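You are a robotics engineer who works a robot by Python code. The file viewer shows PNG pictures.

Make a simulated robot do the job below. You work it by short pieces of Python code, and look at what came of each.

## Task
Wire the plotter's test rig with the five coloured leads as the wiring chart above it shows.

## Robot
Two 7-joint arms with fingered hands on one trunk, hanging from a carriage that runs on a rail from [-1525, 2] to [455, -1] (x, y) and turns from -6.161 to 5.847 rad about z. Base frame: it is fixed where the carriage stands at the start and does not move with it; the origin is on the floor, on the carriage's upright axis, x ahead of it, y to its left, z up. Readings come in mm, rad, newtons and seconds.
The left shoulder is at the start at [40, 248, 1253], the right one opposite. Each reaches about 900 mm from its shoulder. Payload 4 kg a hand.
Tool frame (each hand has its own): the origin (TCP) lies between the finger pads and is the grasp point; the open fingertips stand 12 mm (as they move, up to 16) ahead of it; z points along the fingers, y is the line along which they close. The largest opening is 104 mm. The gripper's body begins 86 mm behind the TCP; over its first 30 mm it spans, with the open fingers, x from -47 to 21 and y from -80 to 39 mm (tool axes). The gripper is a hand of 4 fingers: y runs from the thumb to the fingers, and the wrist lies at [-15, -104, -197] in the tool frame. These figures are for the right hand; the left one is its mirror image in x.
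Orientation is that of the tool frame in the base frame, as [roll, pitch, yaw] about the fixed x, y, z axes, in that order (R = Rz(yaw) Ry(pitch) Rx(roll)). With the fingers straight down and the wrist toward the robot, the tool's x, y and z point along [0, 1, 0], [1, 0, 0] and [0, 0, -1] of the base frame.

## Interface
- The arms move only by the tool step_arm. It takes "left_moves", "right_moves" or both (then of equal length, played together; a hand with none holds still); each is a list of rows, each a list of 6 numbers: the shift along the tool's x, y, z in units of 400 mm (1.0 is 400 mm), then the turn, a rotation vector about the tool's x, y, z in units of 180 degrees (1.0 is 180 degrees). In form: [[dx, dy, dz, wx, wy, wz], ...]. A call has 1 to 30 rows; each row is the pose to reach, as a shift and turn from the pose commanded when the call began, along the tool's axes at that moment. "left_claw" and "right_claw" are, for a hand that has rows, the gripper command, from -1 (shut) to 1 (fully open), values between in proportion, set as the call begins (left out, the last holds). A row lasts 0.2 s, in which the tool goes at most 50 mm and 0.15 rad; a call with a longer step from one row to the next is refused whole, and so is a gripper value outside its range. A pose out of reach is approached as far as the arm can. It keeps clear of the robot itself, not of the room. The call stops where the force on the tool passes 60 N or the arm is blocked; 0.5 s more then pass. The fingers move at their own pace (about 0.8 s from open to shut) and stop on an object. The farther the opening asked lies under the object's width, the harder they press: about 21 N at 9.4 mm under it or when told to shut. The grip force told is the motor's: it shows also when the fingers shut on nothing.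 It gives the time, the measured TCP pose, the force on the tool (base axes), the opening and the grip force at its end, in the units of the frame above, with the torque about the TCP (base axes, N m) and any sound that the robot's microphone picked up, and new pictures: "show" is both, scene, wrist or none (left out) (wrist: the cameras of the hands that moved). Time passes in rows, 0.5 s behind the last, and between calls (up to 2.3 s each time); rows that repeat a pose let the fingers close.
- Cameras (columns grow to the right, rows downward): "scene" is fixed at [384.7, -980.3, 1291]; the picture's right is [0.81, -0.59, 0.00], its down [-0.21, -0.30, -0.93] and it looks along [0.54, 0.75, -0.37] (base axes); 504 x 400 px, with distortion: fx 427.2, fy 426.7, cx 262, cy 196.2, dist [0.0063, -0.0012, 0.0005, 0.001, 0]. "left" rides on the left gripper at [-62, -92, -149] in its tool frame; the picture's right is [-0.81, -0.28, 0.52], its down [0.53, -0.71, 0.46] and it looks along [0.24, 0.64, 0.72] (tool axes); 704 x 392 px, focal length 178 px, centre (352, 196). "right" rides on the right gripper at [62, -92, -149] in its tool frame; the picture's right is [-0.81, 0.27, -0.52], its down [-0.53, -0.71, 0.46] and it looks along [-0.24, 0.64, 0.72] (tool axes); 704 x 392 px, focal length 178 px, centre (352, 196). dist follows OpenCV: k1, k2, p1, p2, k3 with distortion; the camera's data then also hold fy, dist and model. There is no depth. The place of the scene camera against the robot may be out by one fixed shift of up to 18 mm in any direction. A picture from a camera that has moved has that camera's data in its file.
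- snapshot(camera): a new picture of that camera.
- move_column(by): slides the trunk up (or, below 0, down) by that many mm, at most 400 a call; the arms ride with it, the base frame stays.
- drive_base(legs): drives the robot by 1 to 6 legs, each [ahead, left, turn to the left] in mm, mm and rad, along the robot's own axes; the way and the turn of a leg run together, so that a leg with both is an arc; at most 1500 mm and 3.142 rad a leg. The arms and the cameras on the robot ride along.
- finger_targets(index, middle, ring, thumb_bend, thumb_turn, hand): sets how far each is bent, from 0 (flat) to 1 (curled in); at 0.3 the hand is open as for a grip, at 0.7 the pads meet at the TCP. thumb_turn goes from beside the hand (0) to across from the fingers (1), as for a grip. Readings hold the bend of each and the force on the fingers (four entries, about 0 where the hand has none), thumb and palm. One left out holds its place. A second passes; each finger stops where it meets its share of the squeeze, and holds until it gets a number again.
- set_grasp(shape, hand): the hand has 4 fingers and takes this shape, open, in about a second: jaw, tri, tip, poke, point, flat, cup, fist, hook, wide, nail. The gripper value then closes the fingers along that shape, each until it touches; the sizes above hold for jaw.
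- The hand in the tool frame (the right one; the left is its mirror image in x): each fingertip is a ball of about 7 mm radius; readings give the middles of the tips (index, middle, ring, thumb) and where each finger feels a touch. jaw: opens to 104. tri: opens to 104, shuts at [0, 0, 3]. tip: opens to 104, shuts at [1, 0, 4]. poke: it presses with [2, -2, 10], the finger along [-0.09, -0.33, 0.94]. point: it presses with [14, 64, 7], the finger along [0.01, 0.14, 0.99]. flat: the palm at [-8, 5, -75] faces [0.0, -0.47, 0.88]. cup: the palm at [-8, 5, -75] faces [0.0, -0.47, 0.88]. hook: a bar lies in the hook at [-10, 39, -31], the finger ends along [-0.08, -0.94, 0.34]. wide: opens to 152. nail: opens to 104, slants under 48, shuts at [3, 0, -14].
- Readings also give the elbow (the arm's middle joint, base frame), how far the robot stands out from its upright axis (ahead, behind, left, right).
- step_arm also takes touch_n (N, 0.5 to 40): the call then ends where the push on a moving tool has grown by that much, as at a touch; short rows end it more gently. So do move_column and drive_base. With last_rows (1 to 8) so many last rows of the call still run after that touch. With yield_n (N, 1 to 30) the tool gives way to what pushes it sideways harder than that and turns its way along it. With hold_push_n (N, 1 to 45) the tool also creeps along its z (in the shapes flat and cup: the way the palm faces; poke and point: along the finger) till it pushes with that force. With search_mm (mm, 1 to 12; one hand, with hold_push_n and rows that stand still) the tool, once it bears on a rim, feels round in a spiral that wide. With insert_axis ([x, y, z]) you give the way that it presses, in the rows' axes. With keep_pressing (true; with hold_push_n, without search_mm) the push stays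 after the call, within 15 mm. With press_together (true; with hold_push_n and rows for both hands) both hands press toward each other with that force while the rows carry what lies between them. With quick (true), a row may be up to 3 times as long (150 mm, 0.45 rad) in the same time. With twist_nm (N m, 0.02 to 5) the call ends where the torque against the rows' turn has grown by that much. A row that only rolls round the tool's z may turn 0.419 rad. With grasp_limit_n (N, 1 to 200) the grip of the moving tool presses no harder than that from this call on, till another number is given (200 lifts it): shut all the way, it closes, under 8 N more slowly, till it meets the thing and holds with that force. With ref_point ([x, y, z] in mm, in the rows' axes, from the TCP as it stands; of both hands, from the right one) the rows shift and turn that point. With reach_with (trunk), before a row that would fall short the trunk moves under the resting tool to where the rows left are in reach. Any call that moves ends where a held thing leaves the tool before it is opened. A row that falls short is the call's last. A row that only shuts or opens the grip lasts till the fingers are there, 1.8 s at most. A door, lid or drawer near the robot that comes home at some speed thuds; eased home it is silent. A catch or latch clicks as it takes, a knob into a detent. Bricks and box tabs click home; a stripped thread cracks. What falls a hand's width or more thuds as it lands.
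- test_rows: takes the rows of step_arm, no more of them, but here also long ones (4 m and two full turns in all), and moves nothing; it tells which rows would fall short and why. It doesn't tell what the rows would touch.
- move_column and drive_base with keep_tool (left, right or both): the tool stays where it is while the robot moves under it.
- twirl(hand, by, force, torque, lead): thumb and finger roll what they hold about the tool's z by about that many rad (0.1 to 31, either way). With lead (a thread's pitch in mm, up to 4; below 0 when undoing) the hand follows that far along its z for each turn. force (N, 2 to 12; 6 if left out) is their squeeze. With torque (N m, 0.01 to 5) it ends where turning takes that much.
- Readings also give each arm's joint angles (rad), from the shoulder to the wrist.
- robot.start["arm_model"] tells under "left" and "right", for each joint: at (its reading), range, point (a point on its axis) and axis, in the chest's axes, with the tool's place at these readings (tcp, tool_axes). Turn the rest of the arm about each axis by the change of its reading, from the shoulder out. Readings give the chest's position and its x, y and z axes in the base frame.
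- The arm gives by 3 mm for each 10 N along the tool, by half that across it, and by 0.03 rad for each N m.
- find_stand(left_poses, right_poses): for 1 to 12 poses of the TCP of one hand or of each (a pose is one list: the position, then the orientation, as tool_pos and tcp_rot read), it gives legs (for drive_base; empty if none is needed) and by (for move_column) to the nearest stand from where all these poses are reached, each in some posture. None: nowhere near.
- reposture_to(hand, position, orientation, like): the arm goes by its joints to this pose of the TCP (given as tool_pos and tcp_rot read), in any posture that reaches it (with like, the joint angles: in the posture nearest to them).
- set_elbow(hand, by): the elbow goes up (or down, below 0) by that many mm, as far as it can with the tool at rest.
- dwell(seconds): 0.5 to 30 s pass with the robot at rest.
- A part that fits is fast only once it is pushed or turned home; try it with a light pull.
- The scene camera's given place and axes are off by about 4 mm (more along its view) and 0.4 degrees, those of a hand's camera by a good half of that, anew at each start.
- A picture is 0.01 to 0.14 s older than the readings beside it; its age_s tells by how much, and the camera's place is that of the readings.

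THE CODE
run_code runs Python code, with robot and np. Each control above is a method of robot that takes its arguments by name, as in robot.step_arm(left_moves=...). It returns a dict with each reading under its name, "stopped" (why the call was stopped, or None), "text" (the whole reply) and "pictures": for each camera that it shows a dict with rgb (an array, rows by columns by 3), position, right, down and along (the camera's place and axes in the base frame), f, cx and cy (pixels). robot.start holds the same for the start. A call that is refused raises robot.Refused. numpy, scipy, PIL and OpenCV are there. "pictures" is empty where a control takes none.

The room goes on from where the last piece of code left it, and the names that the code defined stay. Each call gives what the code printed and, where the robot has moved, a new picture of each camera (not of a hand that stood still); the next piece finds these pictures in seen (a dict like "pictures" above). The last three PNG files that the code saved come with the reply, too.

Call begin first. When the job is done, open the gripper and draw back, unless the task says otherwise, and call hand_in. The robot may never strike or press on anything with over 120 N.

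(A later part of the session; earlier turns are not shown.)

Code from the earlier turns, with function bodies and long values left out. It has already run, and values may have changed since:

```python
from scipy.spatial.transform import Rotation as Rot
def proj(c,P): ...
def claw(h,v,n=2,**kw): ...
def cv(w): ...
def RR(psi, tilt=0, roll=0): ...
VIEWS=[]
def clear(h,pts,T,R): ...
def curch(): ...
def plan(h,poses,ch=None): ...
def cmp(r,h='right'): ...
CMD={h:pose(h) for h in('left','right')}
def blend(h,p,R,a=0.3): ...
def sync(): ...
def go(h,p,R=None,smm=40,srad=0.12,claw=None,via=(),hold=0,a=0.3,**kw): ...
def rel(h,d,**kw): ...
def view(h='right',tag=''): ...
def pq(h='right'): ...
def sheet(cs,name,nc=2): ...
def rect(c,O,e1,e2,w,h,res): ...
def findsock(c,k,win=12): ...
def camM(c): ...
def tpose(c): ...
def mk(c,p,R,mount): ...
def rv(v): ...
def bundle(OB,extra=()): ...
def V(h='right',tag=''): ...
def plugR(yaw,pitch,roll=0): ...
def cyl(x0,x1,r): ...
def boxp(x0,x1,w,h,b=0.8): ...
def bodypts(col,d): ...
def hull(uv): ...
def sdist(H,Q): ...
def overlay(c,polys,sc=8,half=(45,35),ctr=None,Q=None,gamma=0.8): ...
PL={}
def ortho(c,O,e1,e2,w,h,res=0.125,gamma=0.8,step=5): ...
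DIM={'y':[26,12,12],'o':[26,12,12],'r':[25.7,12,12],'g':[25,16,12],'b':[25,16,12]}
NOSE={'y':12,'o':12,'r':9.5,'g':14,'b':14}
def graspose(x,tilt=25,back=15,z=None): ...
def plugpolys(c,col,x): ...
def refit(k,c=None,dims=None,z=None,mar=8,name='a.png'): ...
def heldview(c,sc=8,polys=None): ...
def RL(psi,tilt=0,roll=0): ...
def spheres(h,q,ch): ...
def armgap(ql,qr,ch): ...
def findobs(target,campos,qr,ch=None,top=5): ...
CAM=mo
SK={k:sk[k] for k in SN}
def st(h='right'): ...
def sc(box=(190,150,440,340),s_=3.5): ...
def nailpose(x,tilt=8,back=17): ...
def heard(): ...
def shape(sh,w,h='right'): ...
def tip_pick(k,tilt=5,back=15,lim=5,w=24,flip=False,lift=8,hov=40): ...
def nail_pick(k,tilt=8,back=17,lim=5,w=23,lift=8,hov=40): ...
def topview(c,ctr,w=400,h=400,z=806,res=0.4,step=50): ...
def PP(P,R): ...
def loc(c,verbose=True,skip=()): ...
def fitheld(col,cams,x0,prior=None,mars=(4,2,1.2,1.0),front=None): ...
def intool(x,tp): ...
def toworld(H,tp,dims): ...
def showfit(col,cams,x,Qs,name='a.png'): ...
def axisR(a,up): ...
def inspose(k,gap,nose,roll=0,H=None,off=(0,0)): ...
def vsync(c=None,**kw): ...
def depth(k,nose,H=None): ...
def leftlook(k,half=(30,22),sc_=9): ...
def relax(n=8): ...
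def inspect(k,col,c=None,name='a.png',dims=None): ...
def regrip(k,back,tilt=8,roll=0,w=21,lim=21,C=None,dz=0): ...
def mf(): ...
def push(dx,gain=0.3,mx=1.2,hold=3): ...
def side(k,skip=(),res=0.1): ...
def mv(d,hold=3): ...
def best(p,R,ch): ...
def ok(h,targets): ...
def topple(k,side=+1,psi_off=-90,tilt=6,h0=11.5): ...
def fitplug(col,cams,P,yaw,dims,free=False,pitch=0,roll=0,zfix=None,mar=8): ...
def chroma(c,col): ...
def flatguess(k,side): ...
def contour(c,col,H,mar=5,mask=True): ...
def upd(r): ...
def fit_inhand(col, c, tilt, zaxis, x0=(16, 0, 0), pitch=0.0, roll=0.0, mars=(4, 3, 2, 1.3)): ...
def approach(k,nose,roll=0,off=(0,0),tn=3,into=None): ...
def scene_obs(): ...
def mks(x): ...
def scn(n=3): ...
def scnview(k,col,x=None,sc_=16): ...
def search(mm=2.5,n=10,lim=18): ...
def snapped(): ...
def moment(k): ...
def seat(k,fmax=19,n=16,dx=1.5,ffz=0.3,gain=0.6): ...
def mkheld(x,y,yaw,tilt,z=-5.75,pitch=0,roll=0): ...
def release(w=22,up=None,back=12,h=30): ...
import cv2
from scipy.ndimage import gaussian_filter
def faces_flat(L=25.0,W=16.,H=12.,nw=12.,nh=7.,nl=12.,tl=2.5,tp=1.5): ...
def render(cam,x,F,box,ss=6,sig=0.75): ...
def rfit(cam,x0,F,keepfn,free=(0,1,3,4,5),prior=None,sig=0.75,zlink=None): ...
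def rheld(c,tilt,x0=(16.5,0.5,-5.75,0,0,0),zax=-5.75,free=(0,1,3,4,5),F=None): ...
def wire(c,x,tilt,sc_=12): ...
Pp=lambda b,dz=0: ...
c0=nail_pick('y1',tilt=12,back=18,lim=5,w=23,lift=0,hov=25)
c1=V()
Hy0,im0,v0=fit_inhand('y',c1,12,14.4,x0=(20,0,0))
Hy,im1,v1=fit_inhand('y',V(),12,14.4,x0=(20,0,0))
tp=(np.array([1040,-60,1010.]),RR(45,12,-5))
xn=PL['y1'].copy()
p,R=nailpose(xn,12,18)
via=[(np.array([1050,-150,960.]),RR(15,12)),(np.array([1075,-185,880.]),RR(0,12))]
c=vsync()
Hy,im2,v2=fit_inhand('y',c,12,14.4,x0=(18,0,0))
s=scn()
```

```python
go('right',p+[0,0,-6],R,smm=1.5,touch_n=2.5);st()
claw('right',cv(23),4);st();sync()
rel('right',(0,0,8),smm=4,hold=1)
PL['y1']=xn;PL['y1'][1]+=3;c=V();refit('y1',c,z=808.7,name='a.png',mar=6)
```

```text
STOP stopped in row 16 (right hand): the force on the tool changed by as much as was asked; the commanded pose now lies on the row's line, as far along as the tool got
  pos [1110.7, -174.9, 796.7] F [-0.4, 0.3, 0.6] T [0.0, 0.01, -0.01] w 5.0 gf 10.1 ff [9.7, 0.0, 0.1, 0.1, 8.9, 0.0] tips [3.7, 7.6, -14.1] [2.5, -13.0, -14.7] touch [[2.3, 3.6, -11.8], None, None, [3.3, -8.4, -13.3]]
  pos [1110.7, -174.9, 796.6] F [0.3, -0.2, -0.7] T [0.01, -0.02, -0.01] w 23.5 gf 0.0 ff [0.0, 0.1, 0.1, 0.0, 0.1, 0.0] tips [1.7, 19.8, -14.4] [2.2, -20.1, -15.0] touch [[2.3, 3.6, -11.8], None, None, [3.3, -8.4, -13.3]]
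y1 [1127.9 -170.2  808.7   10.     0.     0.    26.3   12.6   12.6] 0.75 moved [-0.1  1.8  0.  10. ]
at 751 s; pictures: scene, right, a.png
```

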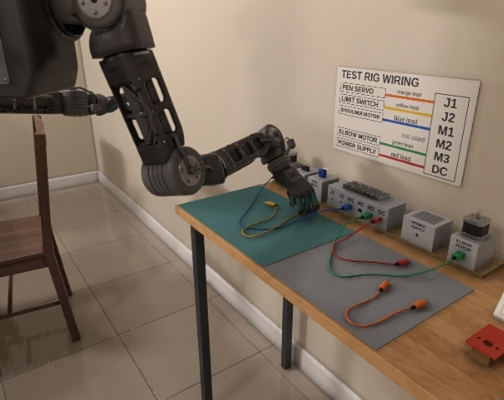

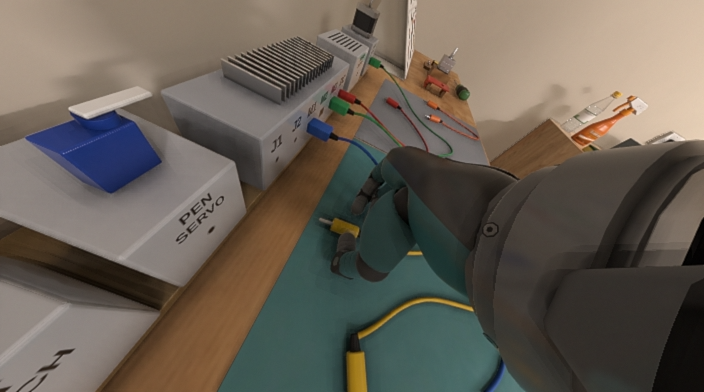

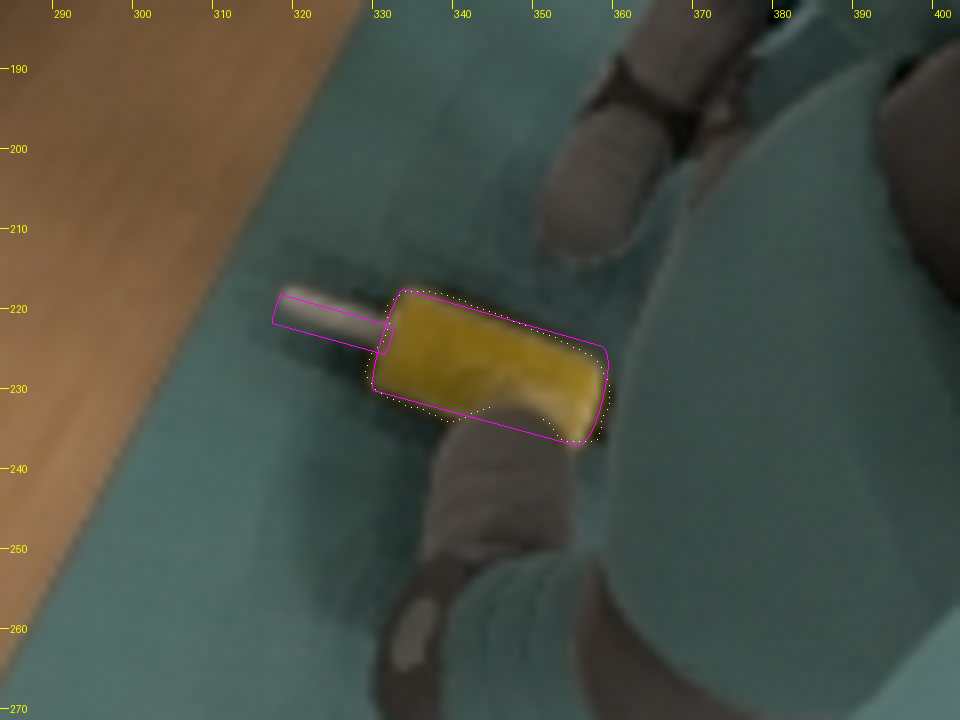

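```python
def jfit(cam,x0,col='y',free=(0,1,3),zlink=None,sig=0.75,ss=6,tips=None,tpR=None):
    x0=np.array(x0[:6],float);L,D=(25.6,12.2)
    parts=[cyl(-L,0,D/2),cyl(0,NOSE[col]-0.3,2.75 if col=='r' else 1.75)]
    W=lambda P,x:P@plugR(*x[3:6]).T+x[:3]
    Hh=hull(proj(cam,W(np.vstack([cyl(-21,0,D/2),parts[1]]),x0)));box=np.r_[Hh.min(0)-7,Hh.max(0)+8].astype(int)
    img=cam['rgb'][box[1]:box[3],box[0]:box[2]].astype(float);h,w=img.shape[:2]
    yy,xx=np.mgrid[box[1]:box[3],box[0]:box[2]];Q=np.c_[xx.ravel(),yy.ravel()].astype(float)
    p0,R0=cam['tp'] if tpR is None else tpR
    S=Rot.random(80,random_state=0).apply([0,0,1.]);T=np.array(cam['tips'][3]);I=np.array(cam['tips'][0])
    Ht=hull(proj(cam,np.vstack([S*9.8+T+o for o in ([0,0,0],[0,-25,0])])@R0.T+p0));Hi=hull(proj(cam,np.vstack([S*8.5+I+o for o in ([0,0,0],[0,25,0])])@R0.T+p0))
    Hb=hull(proj(cam,W(cyl(-22,0,D/2-1.5),x0)))
    m=(sdist(Hh,Q)<4.5)&(sdist(Ht,Q)>0)&((sdist(Hi,Q)>0)|(sdist(Hb,Q)<0))&(Q[:,0]<356)
    Im=img.reshape(-1,3)[m];u=(Q[m]-Q[m].mean(0))/20
    def full(v):
        x=x0.copy();x[list(free)]=v
        if zlink is not None: x[2]=zlink(x)
        return x
    def res(v,show=False):
        x=full(v);lab=np.zeros((h*ss,w*ss),np.uint8)
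        for i,P in enumerate(parts): cv2.fillConvexPoly(lab,np.round(((hull(proj(cam,W(P,x)))-box[:2]+.5)*ss-.5)*16).astype(np.int32),i+1,shift=4)
        A0=np.stack([gaussian_filter((lab==i).astype(np.float32),sig*ss).reshape(h,ss,w,ss).mean((1,3)).ravel()[m] for i in range(3)],1)
        A=np.c_[A0,A0[:,:1]*u,A0[:,1:2]*u];co=np.linalg.solve(A.T@A+1e-3*np.eye(7),A.T@Im)
        return (A@co-Im).ravel()/8
    v=x0[list(free)].copy();stp=np.array([0.3,0.3,0.3,1.,1.5,1.5])[list(free)]
    for it in range(25):
        r=res(v);w_=1/np.sqrt(1+r**2/4);J=np.stack([(res(v+e*s_)-res(v-e*s_))/(2*s_) for e,s_ in zip(np.eye(len(v)),stp)],1)
        d=np.linalg.lstsq(J*w_[:,None],-r*w_,rcond=None)[0];v=v+np.clip(d*1.3,-4*stp,4*stp)
        if np.abs(d/stp).max()<0.04: break
    x=full(v);x=np.r_[x,DIM[col]]
    return x,overlay(cam,plugpolys(cam,col,x),ctr=proj(cam,x[:3]-plugR(*x[3:6])[:,0]*5),sc=12,half=(26,20))
def jheld(c,tilt,col='y',x0=(17,2,3),zax=14.4,pitch=0):
    Rl=RR(0,tilt);cam=mk(c,np.zeros(3),Rl,CAM['right'])
    zl=lambda x:zax+x[0]*np.tan(np.radians(pitch))
    x=np.r_[x0[0],x0[1],zax,x0[2],pitch,0]
    for _ in range(2): x,im=jfit(cam,x,col,zlink=zl,tpR=(np.zeros(3),Rl))
    print('  jheld',x[:6].round(1),'y at pinch',round(x[1]-x[0]*np.tan(np.radians(x[3])),1),'tip y',round(x[1]+NOSE[col]*np.sin(np.radians(x[3])),1),'mid',round(-(c['tips'][0][1]+c['tips'][3][1])/2,1))
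    return x,im
x,im=jfit(c,PL['y1']);print(x.round(1));PL['y1']=x
c0=nail_pick('y1',tilt=12,back=18,lim=5,w=23,lift=0,hov=8)
c1=V();x1,im1=jheld(c1,12);print('z axis',808.65-c1['tp'][0][2])
rel('right',(0,0,10),smm=3);st()
upd(robot.step_arm(right_moves=[[0]*6]*2,right_claw=-1,grasp_limit_n=9));st()
c=V();x2,im2=jheld(c,12,x0=x1[[0,1,3]]);sheet([im,im1,im2],'a.png',nc=3)
```

```text
[1128.  -170.9  808.7    4.5    0.     0.    26.3   12.6   12.6]
right [1111.4 -173.3  802. ] q [-0.082, 0.244, 0.4, 1.595, -0.417, -1.648, 1.939] elb [721.4, -205.9, 1007.1] clr 23 kn F [-0.3, 0.0, -0.4] w 23.5
STOP stopped in row 7 (right hand): the force on the tool changed by as much as was asked; the commanded pose now lies on the row's line, as far along as the tool got
  pos [1110.5, -171.9, 794.7] F [-0.7, 0.4, 0.6] T [-0.02, 0.01, -0.04] w 23.5 gf 0.2 ff [0.1, 0.0, 0.0, 0.0, 0.5, 0.0] tips [1.7, 19.8, -14.4] [2.2, -20.1, -15.0] touch [None, None, None, [-2.2, -21.4, -6.9]]
  pos [1112.7, -173.6, 794.9] F [-0.1, 1.4, 2.7] T [-0.03, 0.0, -0.01] w 6.8 gf 5.5 ff [5.8, 0.0, 0.1, 0.0, 6.4, 0.1] tips [4.1, 8.5, -13.4] [3.6, -12.5, -14.4] touch [[2.7, 4.9, -11.7], None, None, [2.0, -7.4, -13.0]]
  jheld [16.6  3.2 14.4  1.9  0.   0. ] y at pinch 2.6 tip y 3.6 mid 2.0
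z axis 13.347678951595299
  pos [1111.9, -172.8, 804.3] F [0.1, 0.6, -0.3] T [0.03, 0.04, 0.02] w 6.7 gf 2.6 ff [3.7, 0.0, 0.0, 0.0, 3.7, 0.1] tips [4.1, 8.5, -13.4] [3.6, -12.5, -14.4] touch [[3.8, 4.4, -12.6], None, None, [3.0, -8.3, -14.1]]
  pos [1112.0, -172.8, 804.3] F [0.3, 0.3, 0.2] T [0.03, -0.01, 0.01] w 6.6 gf 4.2 ff [4.0, 0.0, 0.0, 0.0, 4.1, 0.0] tips [3.0, 9.4, -13.1] [3.6, -12.5, -14.4] touch [[2.9, 4.2, -12.8], None, None, [2.1, -7.5, -14.5]]
  jheld [16.8  3.5 14.4  2.4  0.   0. ] y at pinch 2.8 tip y 4.1 mid 1.5
at 757 s; pictures: scene, right, a.png
```

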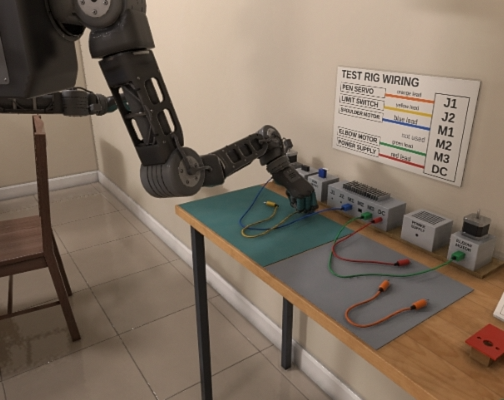

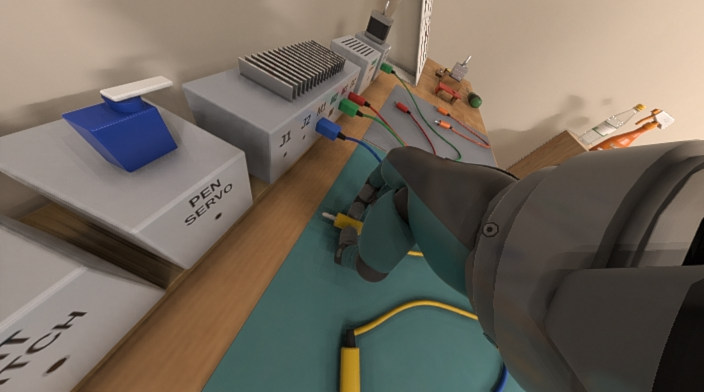

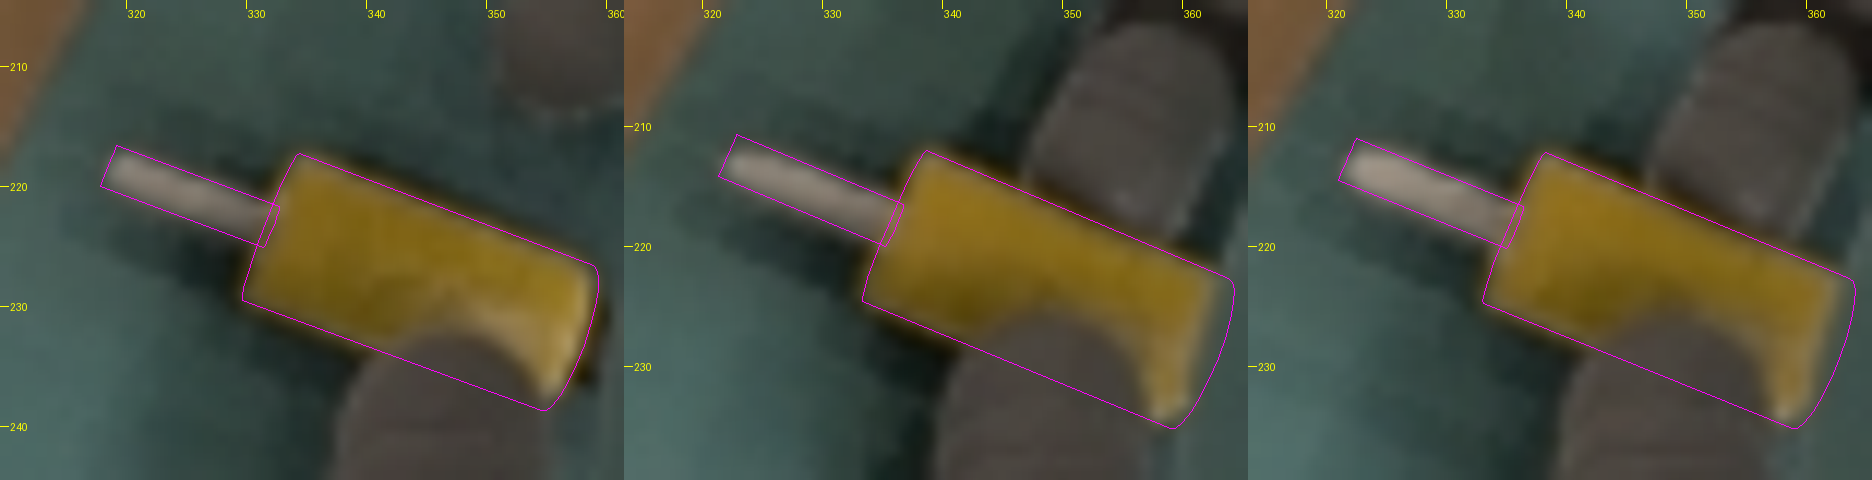

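```python
upd(robot.step_arm(right_moves=[[0]*6]*4,right_claw=-1,grasp_limit_n=10));st()
x2,im2=jheld(V(),12,x0=x2[[0,1,3]],zax=13.5)
HELD=intool(x2,(np.zeros(3),RR(0,12)))
tp=inspose('J2',40,14,roll=-30)
via=[(CMD['right'][0]+[0,0,25],CMD['right'][1]),(inspose('J2',50,14,roll=-20)[0]+[0,20,6],inspose('J2',50,14,roll=-20)[1])]
assert ok('right',via+[tp,inspose('J2',-14,14,roll=-30)])
go('right',*tp,via=via,smm=7,srad=0.05,hold=2);st();pq()
c=vsync();x3,im3=jheld(c,12,x0=x2[[0,1,3]],zax=13.5)
s=scn();p,R=c['tp'];xs=np.r_[p+R@HELD[0],0,0,0,DIM['y']]
sheet([im2,im3,overlay(s,plugpolys(s,'y',xs),ctr=proj(s,xs[:3]),sc=12,half=(26,20)),overlay(s,[],ctr=proj(s,xs[:3]),sc=12,half=(26,20))],'a.png')
```

```text
pos [1111.9, -172.8, 804.2] F [0.3, -0.1, -0.7] T [-0.01, -0.02, 0.0] w 6.6 gf 4.7 ff [3.9, 0.1, 0.0, 0.1, 4.2, 0.0] tips [3.0, 9.4, -13.1] [3.6, -12.5, -14.4] touch [[2.8, 3.9, -12.2], None, None, [1.8, -8.0, -14.3]]
  jheld [16.8  3.  13.5  2.3  0.   0. ] y at pinch 2.3 tip y 3.5 mid 1.5
  pos [1124.2, -234.0, 823.7] F [-0.8, -0.8, -0.3] T [0.01, -0.01, -0.03] w 6.6 gf 3.9 ff [4.0, 0.0, 0.1, 0.1, 4.1, 0.0] tips [3.0, 9.4, -13.1] [3.6, -12.5, -14.4] touch [[2.8, 3.7, -12.5], None, None, [1.1, -8.6, -14.1]]
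right [1124.2 -234.   823.7] q [0.03, 0.346, 0.223, 1.292, -0.798, -1.817, 2.07] elb [765.8, -198.6, 1018.0] clr 31 cam F [-0.8, -0.8, -0.3] w 6.6
loc right ['PS', 'J1', 'J2'] [-0.17  0.13  0.25  0.84 -0.09 -2.57] res 0.048
  vis-cmd [-1.79  0.01 -0.6 ] [ 0.  -2.  -2.5]
  jheld [16.8  2.9 13.5  0.7  0.   0. ] y at pinch 2.7 tip y 3.1 mid 1.5
at 762 s; pictures: scene, right, a.png
```

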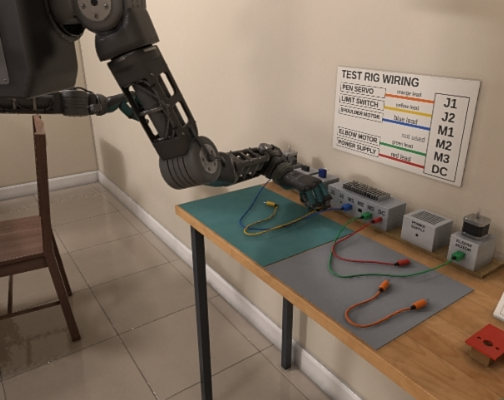

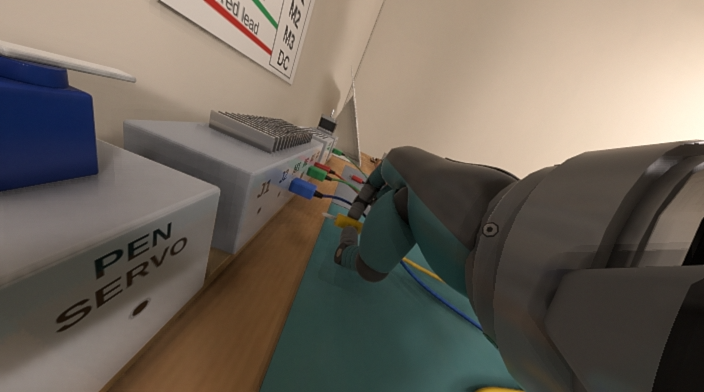

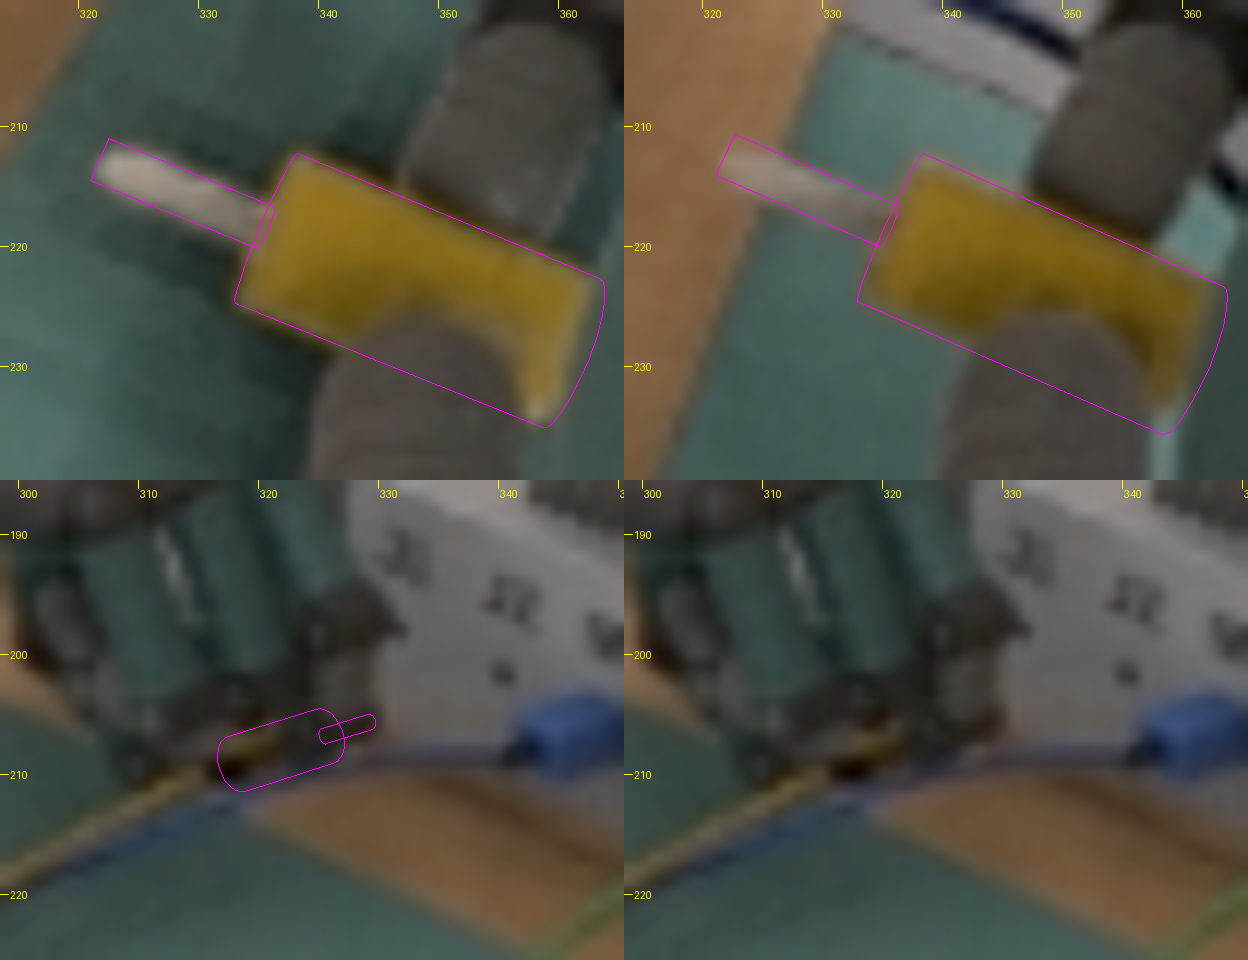

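```python
x3[3]=1.2;x3[1]=2.9
HELD=intool(x3,(np.zeros(3),RR(0,12)))
approach('J2',14,roll=-30,off=(-0.3,0),tn=2)
```

```text
tip rel socket [-2.3  1.5 -0.6]
STOP stopped in row 7 (right hand): the force on the tool changed by as much as was asked; the commanded pose now lies on the row's line, as far along as the tool got
  pos [1168.6, -232.7, 826.0] F [-1.5, -0.3, -0.7] T [-0.01, 0.01, 0.03] w 6.8 gf 5.8 ff [5.5, 0.1, 0.1, 0.0, 5.7, 0.0] tips [4.8, 8.8, -14.2] [2.5, -13.0, -14.7] touch [[3.1, 3.9, -12.8], None, None, [2.3, -8.3, -14.5]]
  tip rel socket [2.6 2.  0.2]
at 765 s; pictures: scene, right, a.png
```

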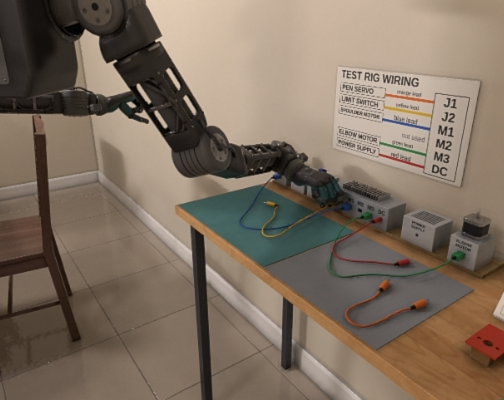

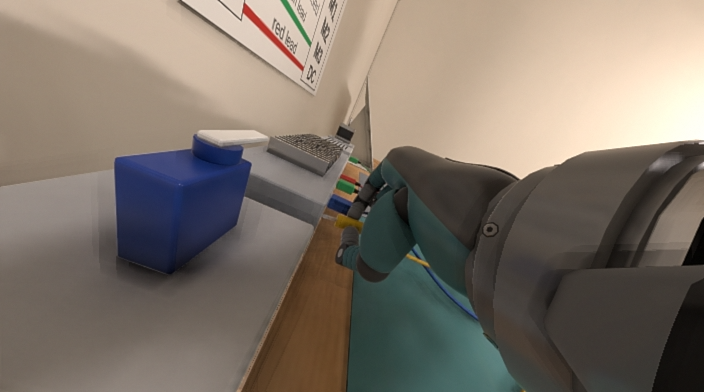

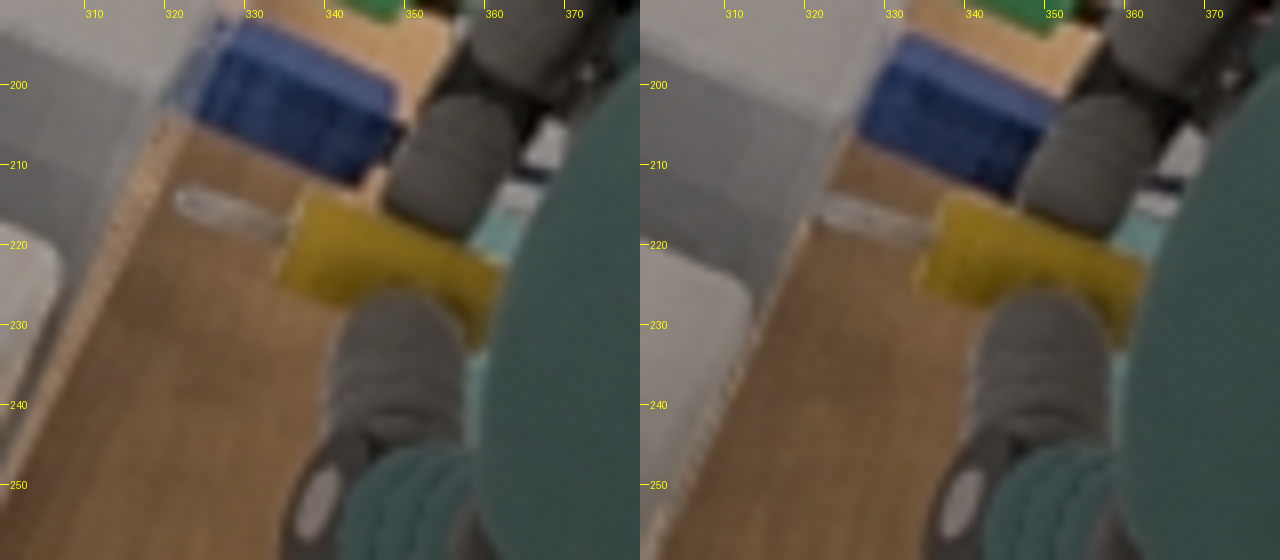

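```python
cb=V();ca=VIEWS[-3]
ims=[]
for cc in (ca,cb):
    x,im=jheld(cc,12,x0=(16.5,3,2),zax=13.5)
    H=intool(x,(np.zeros(3),RR(0,12)));p,R=cc['tp'];t=p+R@(H[0]+H[1][:,0]*14);print('tip-sock',(t-SK['J2']).round(1),'axis',(R@H[1][:,0]).round(3),'ray',((t-cc['position'])/np.linalg.norm(t-cc['position'])).round(2))
    ps=[proj(cc,f+SK['M1']) for f in faces_flat(L=25.5,W=16.3,H=12.3)[:2]]+[proj(cc,SK['J2']+np.array([[0,2*np.cos(a),2*np.sin(a)] for a in np.linspace(0,6.28,12)])),proj(cc,np.array([SK['J2'],SK['J2']+[-45,0,0]]))]
    ims+=[overlay(cc,ps,ctr=(338,213),sc=14,half=(28,22)),overlay(cc,[],ctr=(338,213),sc=14,half=(28,22))]
sheet(ims,'a.png')
```

```text
jheld [16.7  2.8 13.5  8.3  0.   0. ] y at pinch 0.4 tip y 4.9 mid 1.8
tip-sock [-2.5  2.2 -1.1] axis [ 0.992  0.109 -0.062] ray [ 0.01 -0.88 -0.48]
  jheld [17.   3.4 13.5  9.   0.   0. ] y at pinch 0.7 tip y 5.6 mid 2.1
tip-sock [ 2.5  3.5 -1. ] axis [ 0.99   0.12  -0.069] ray [ 0.01 -0.87 -0.48]
at 765 s; pictures: a.png
```

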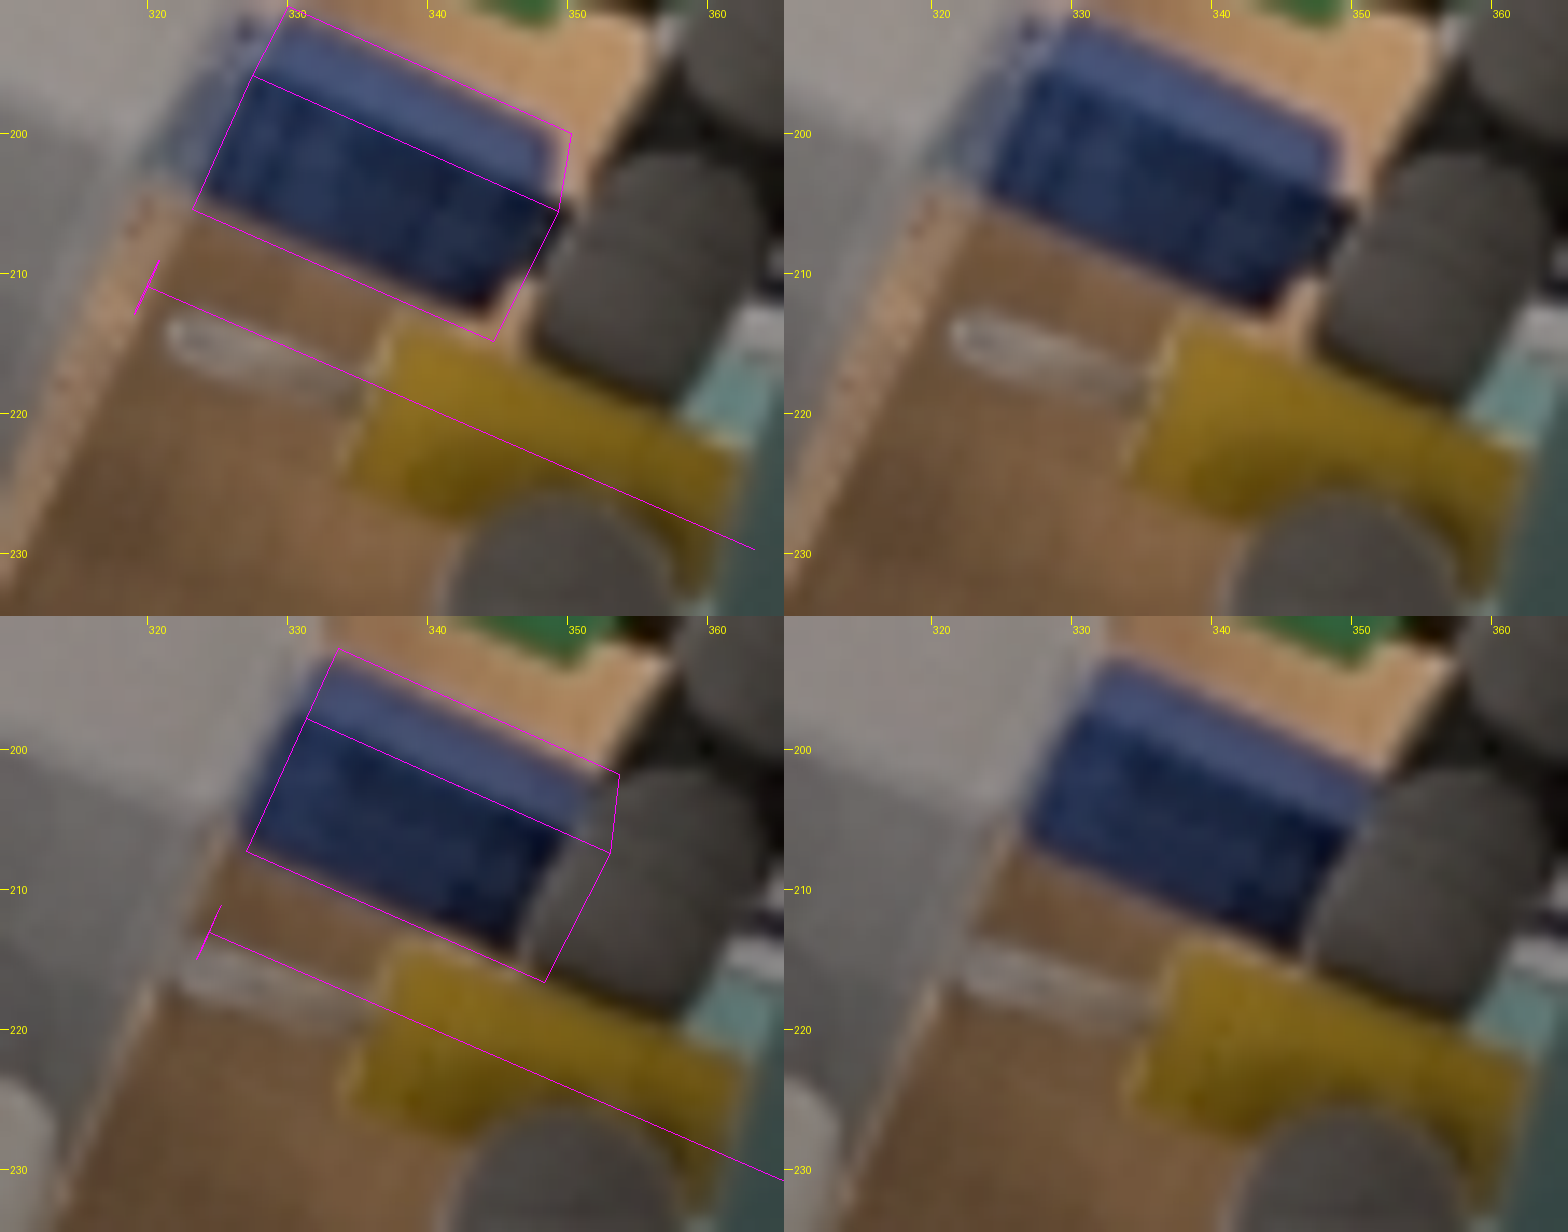

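```python
rel('right',(-5,0,0),smm=2)
upd(robot.step_arm(right_moves=[[0]*6]*4,right_claw=-1,grasp_limit_n=16));st()
rel('right',(0,-2.3,1.6),smm=1,hold=2);st()
def alignview(k,cc=None,col='y',ref='M1',tilt=12,zax=13.5,x0=(16.5,3,4)):
    cc=cc or V()
    x,im=jheld(cc,tilt,col,x0=x0,zax=zax)
    H=intool(x,(np.zeros(3),RR(0,tilt)));p,R=cc['tp'];t=p+R@(H[0]+H[1][:,0]*NOSE[col]);print('tip-sock',(t-SK[k]).round(1),'axis',(R@H[1][:,0]).round(3))
    ps=[proj(cc,SK[k]+np.array([[0,2*np.cos(a),2*np.sin(a)] for a in np.linspace(0,6.28,12)])),proj(cc,np.array([SK[k],SK[k]+[-45,0,0]]))]
    if ref=='M1': ps+=[proj(cc,f+SK['M1']) for f in faces_flat(L=25.5,W=16.3,H=12.3)[:2]]
    elif ref: ps+=[hull(proj(cc,cyl(-25.6,0,6.1)+SK[ref]))]
    sheet([overlay(cc,ps,ctr=(338,213),sc=14,half=(28,22)),overlay(cc,[],ctr=(338,213),sc=14,half=(28,22)),im],'a.png')
    return x
x=alignview('J2')
```

```text
pos [1163.4, -232.2, 824.1] F [-0.6, -0.3, -1.2] T [-0.02, 0.01, -0.02] w 6.6 gf 7.0 ff [6.2, 0.1, 0.0, 0.1, 6.5, 0.0] tips [4.8, 8.8, -14.2] [2.5, -13.0, -14.7] touch [[3.4, 4.0, -13.5], None, None, [1.9, -9.3, -13.9]]
  pos [1163.0, -235.5, 827.3] F [0.8, 1.1, 0.0] T [-0.04, -0.01, -0.01] w 6.6 gf 6.7 ff [6.2, 0.0, 0.1, 0.0, 6.3, 0.0] tips [4.8, 8.8, -14.2] [2.5, -13.0, -14.7] touch [[3.7, 3.9, -13.6], None, None, [2.0, -7.6, -14.1]]
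  jheld [16.4  3.4 13.5  6.9  0.   0. ] y at pinch 1.4 tip y 5.1 mid 2.1
tip-sock [-2.7  1.3  1. ] axis [ 0.995  0.089 -0.051]
at 769 s; pictures: scene, right, a.png
```

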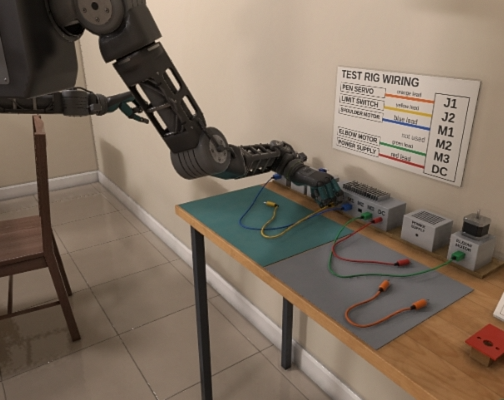

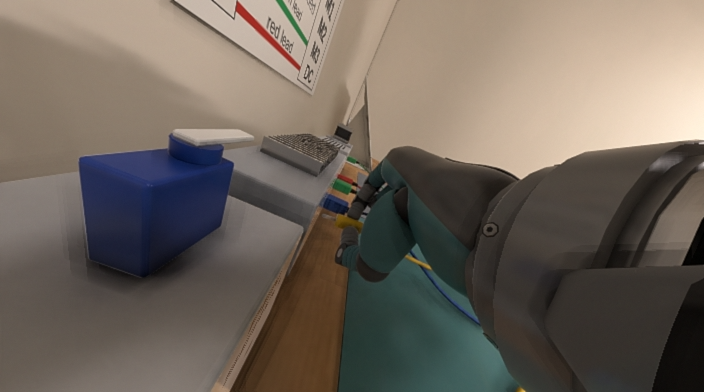

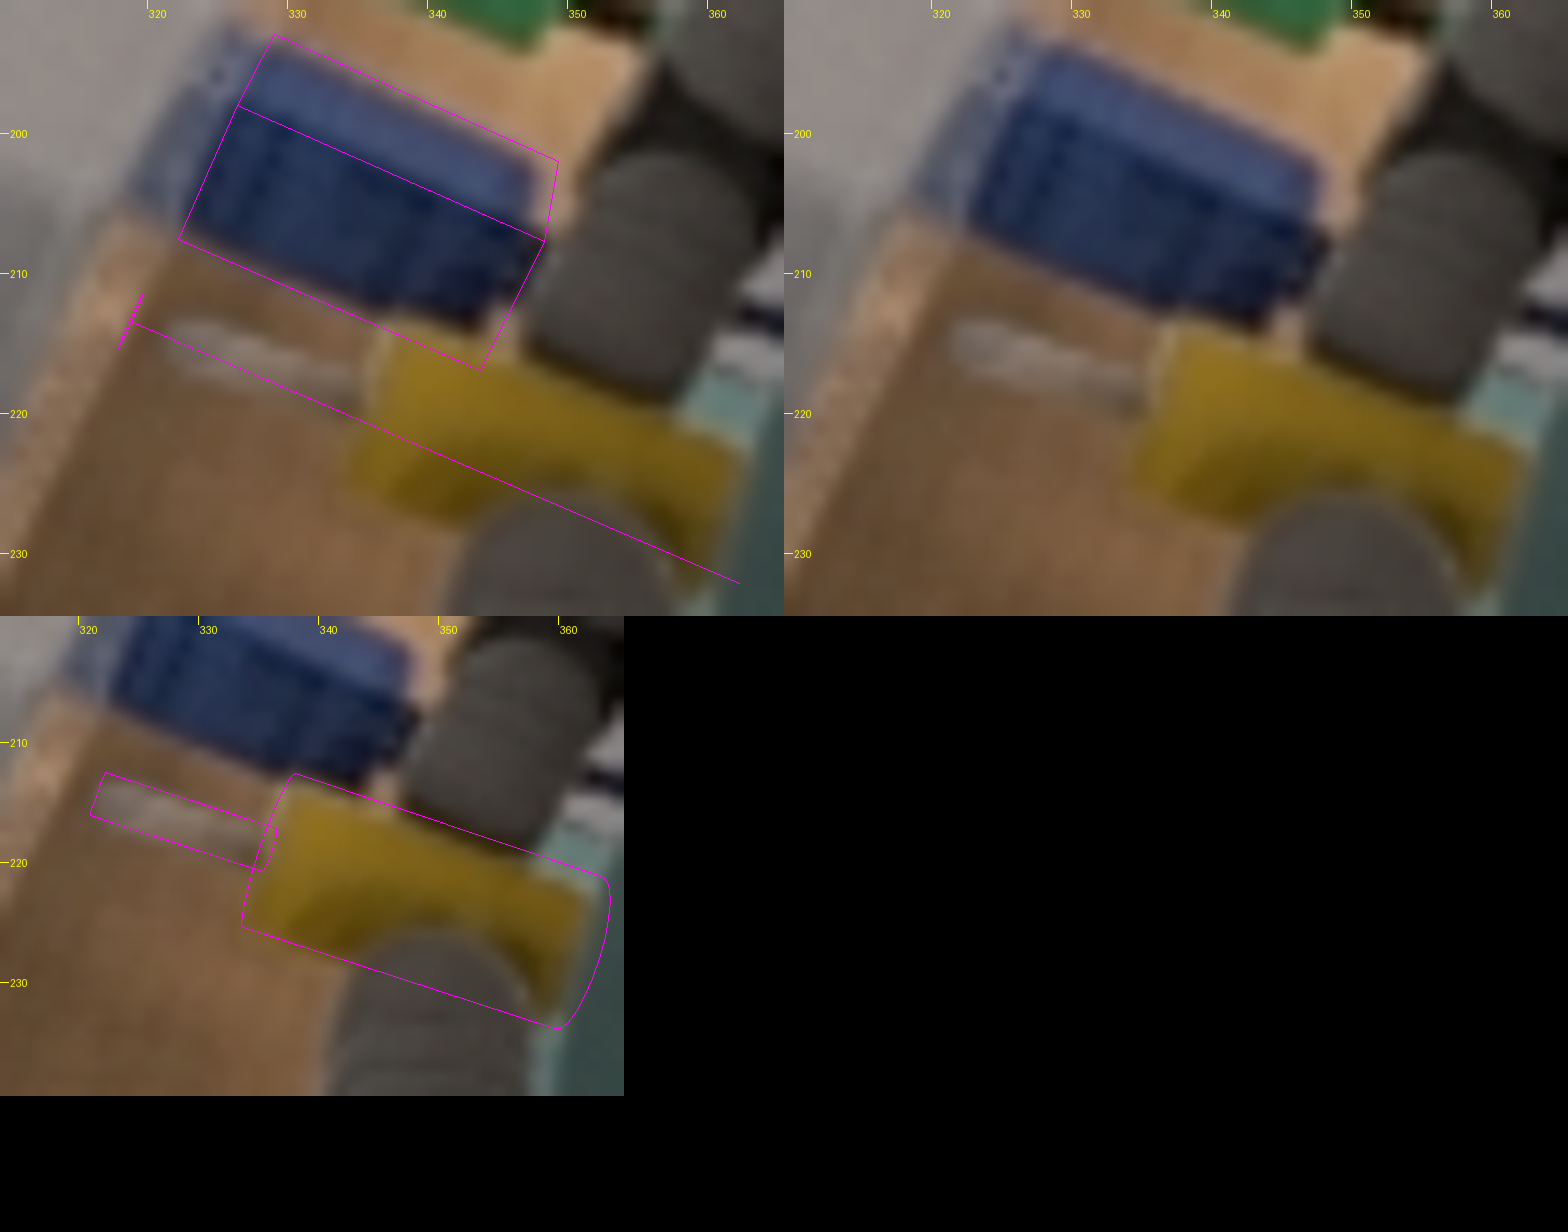

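```python
HELD=intool(x,(np.zeros(3),RR(0,12)))
rel('right',(12,-0.4,-0.2),smm=1,touch_n=2.2);st();depth('J2',14)
x=alignview('J2')
```

```text
STOP stopped in row 11 (right hand): the force on the tool changed by as much as was asked; the commanded pose now lies on the row's line, as far along as the tool got
  pos [1170.6, -235.9, 825.4] F [-0.5, 0.7, -0.3] T [-0.02, -0.03, 0.02] w 6.6 gf 9.5 ff [7.9, 0.0, 0.1, 0.0, 8.8, 0.1] tips [4.8, 8.8, -14.2] [2.6, -13.0, -16.2] touch [[3.4, 5.0, -12.8], None, None, [2.5, -8.1, -13.3]]
  tip rel socket [ 4.1  0.4 -1.4]
  jheld [17.7  3.5 13.5  3.3  0.   0. ] y at pinch 2.5 tip y 4.3 mid 2.1
tip-sock [ 5.6 -0.2 -0.5] axis [ 0.999  0.034 -0.019]
at 771 s; pictures: scene, right, a.png
```

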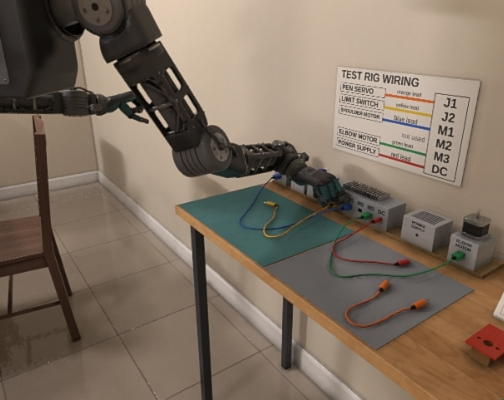

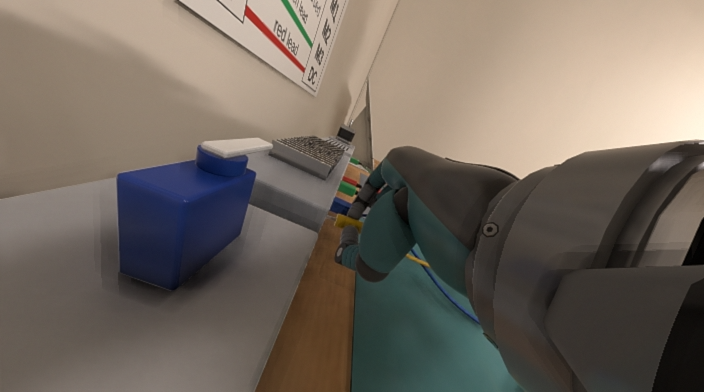

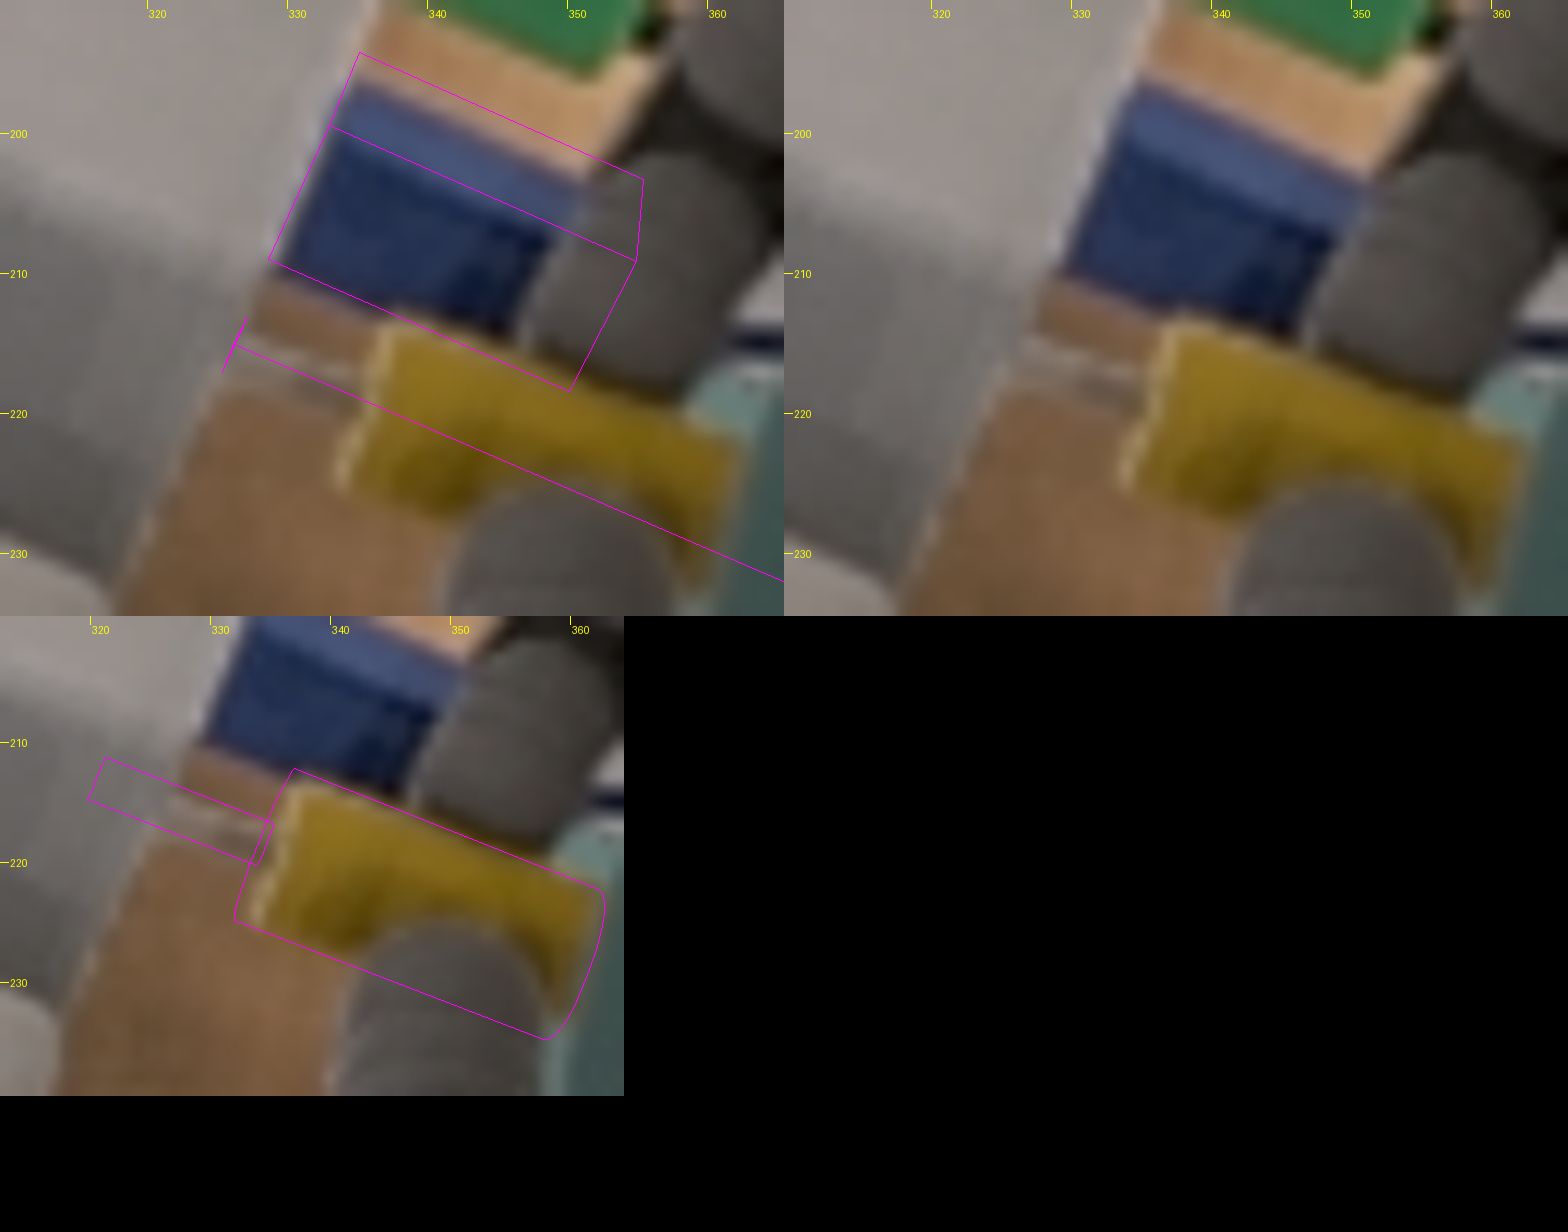

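```python
upd(robot.step_arm(right_moves=[[0]*6]*3))
s_=seat('J2',fmax=14,n=13);print(s_);depth('J2',14);st()
x=alignview('J2')
```

```text
M [-14.  -5.]  d [ 1.5  0.  -0.1] F [-2.39 -0.19 -0.04] T [-0.01, -0.05, 0.05] pinch [1171.4 -225.7  837.5] gf 21.1 
 M [-26.  33.]  d [ 1.5 -0.3 -0.2] F [-4.43  0.19  0.39] T [-0.02, -0.05, 0.07] pinch [1171.6 -227.1  837.4] gf 20.8 
 M [10. 16.]  d [ 1.5 -0.1  0.4] F [-3.57  0.04 -0.21] T [0.01, -0.05, 0.04] pinch [1174.9 -224.9  838.7] gf 21.7 
 M [-22.   8.]  d [ 1.5 -0.1  0.1] F [-5.28  1.19 -0.77] T [0.0, -0.06, 0.06] pinch [1175.4 -225.   838.5] gf 20.8 
 M [-29. -18.]  d [ 1.5  0.2 -0. ] F [-8.32  0.77  0.41] T [-0.01, -0.13, 0.04] pinch [1176.5 -226.4  838.2] gf 21.1 
 M [-36. -64.]  d [ 1.5  0.7 -0.1] F [-8.96  0.21  0.89] T [-0.01, -0.13, 0.06] pinch [1176.5 -226.3  838.3] gf 20.6 
 M [-19. -35.]  d [1.5 0.4 0.1] F [-9.38 -0.37  0.  ] T [0.02, -0.13, 0.08] pinch [1177.8 -225.5  837.4] gf 20.9 
 M [-29.   3.]  d [ 1.5 -0.  -0. ] F [-11.66   1.17   1.19] T [0.01, -0.16, 0.1] pinch [1178.5 -226.5  836.3] gf 21.0 
 M [  7. -46.]  d [1.5 0.5 0.4] F [-12.57   0.55   1.16] T [0.03, -0.14, 0.1] pinch [1178.9 -226.2  836.1] gf 21.0 
 M [ 39. -38.]  d [1.5 0.5 0.8] F [-10.05   0.55  -0.78] T [0.01, -0.11, 0.11] pinch [1182.  -225.1  838.9] gf 21.2 
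  !! heard: snap
True
  tip rel socket [15.4  1.9  0.1]
  pos [1181.9, -234.5, 826.9] F [-9.9, 1.9, -1.2] T [0.01, -0.11, 0.11] w 6.0 gf 21.2 ff [17.7, 0.0, 0.1, 0.0, 18.9, 0.1] tips [4.4, 8.3, -13.8] [2.0, -12.3, -15.7] touch [[3.1, 3.7, -13.0], None, None, [2.3, -7.3, -13.9]]
  !! heard: snap
  jheld [16.2 -0.5 13.5 -1.2  0.   0. ] y at pinch -0.1 tip y -0.8 mid 2.0
tip-sock [16.2 -3.   2.8] axis [ 0.999 -0.033  0.02 ]
at 784 s; pictures: scene, right, a.png
```

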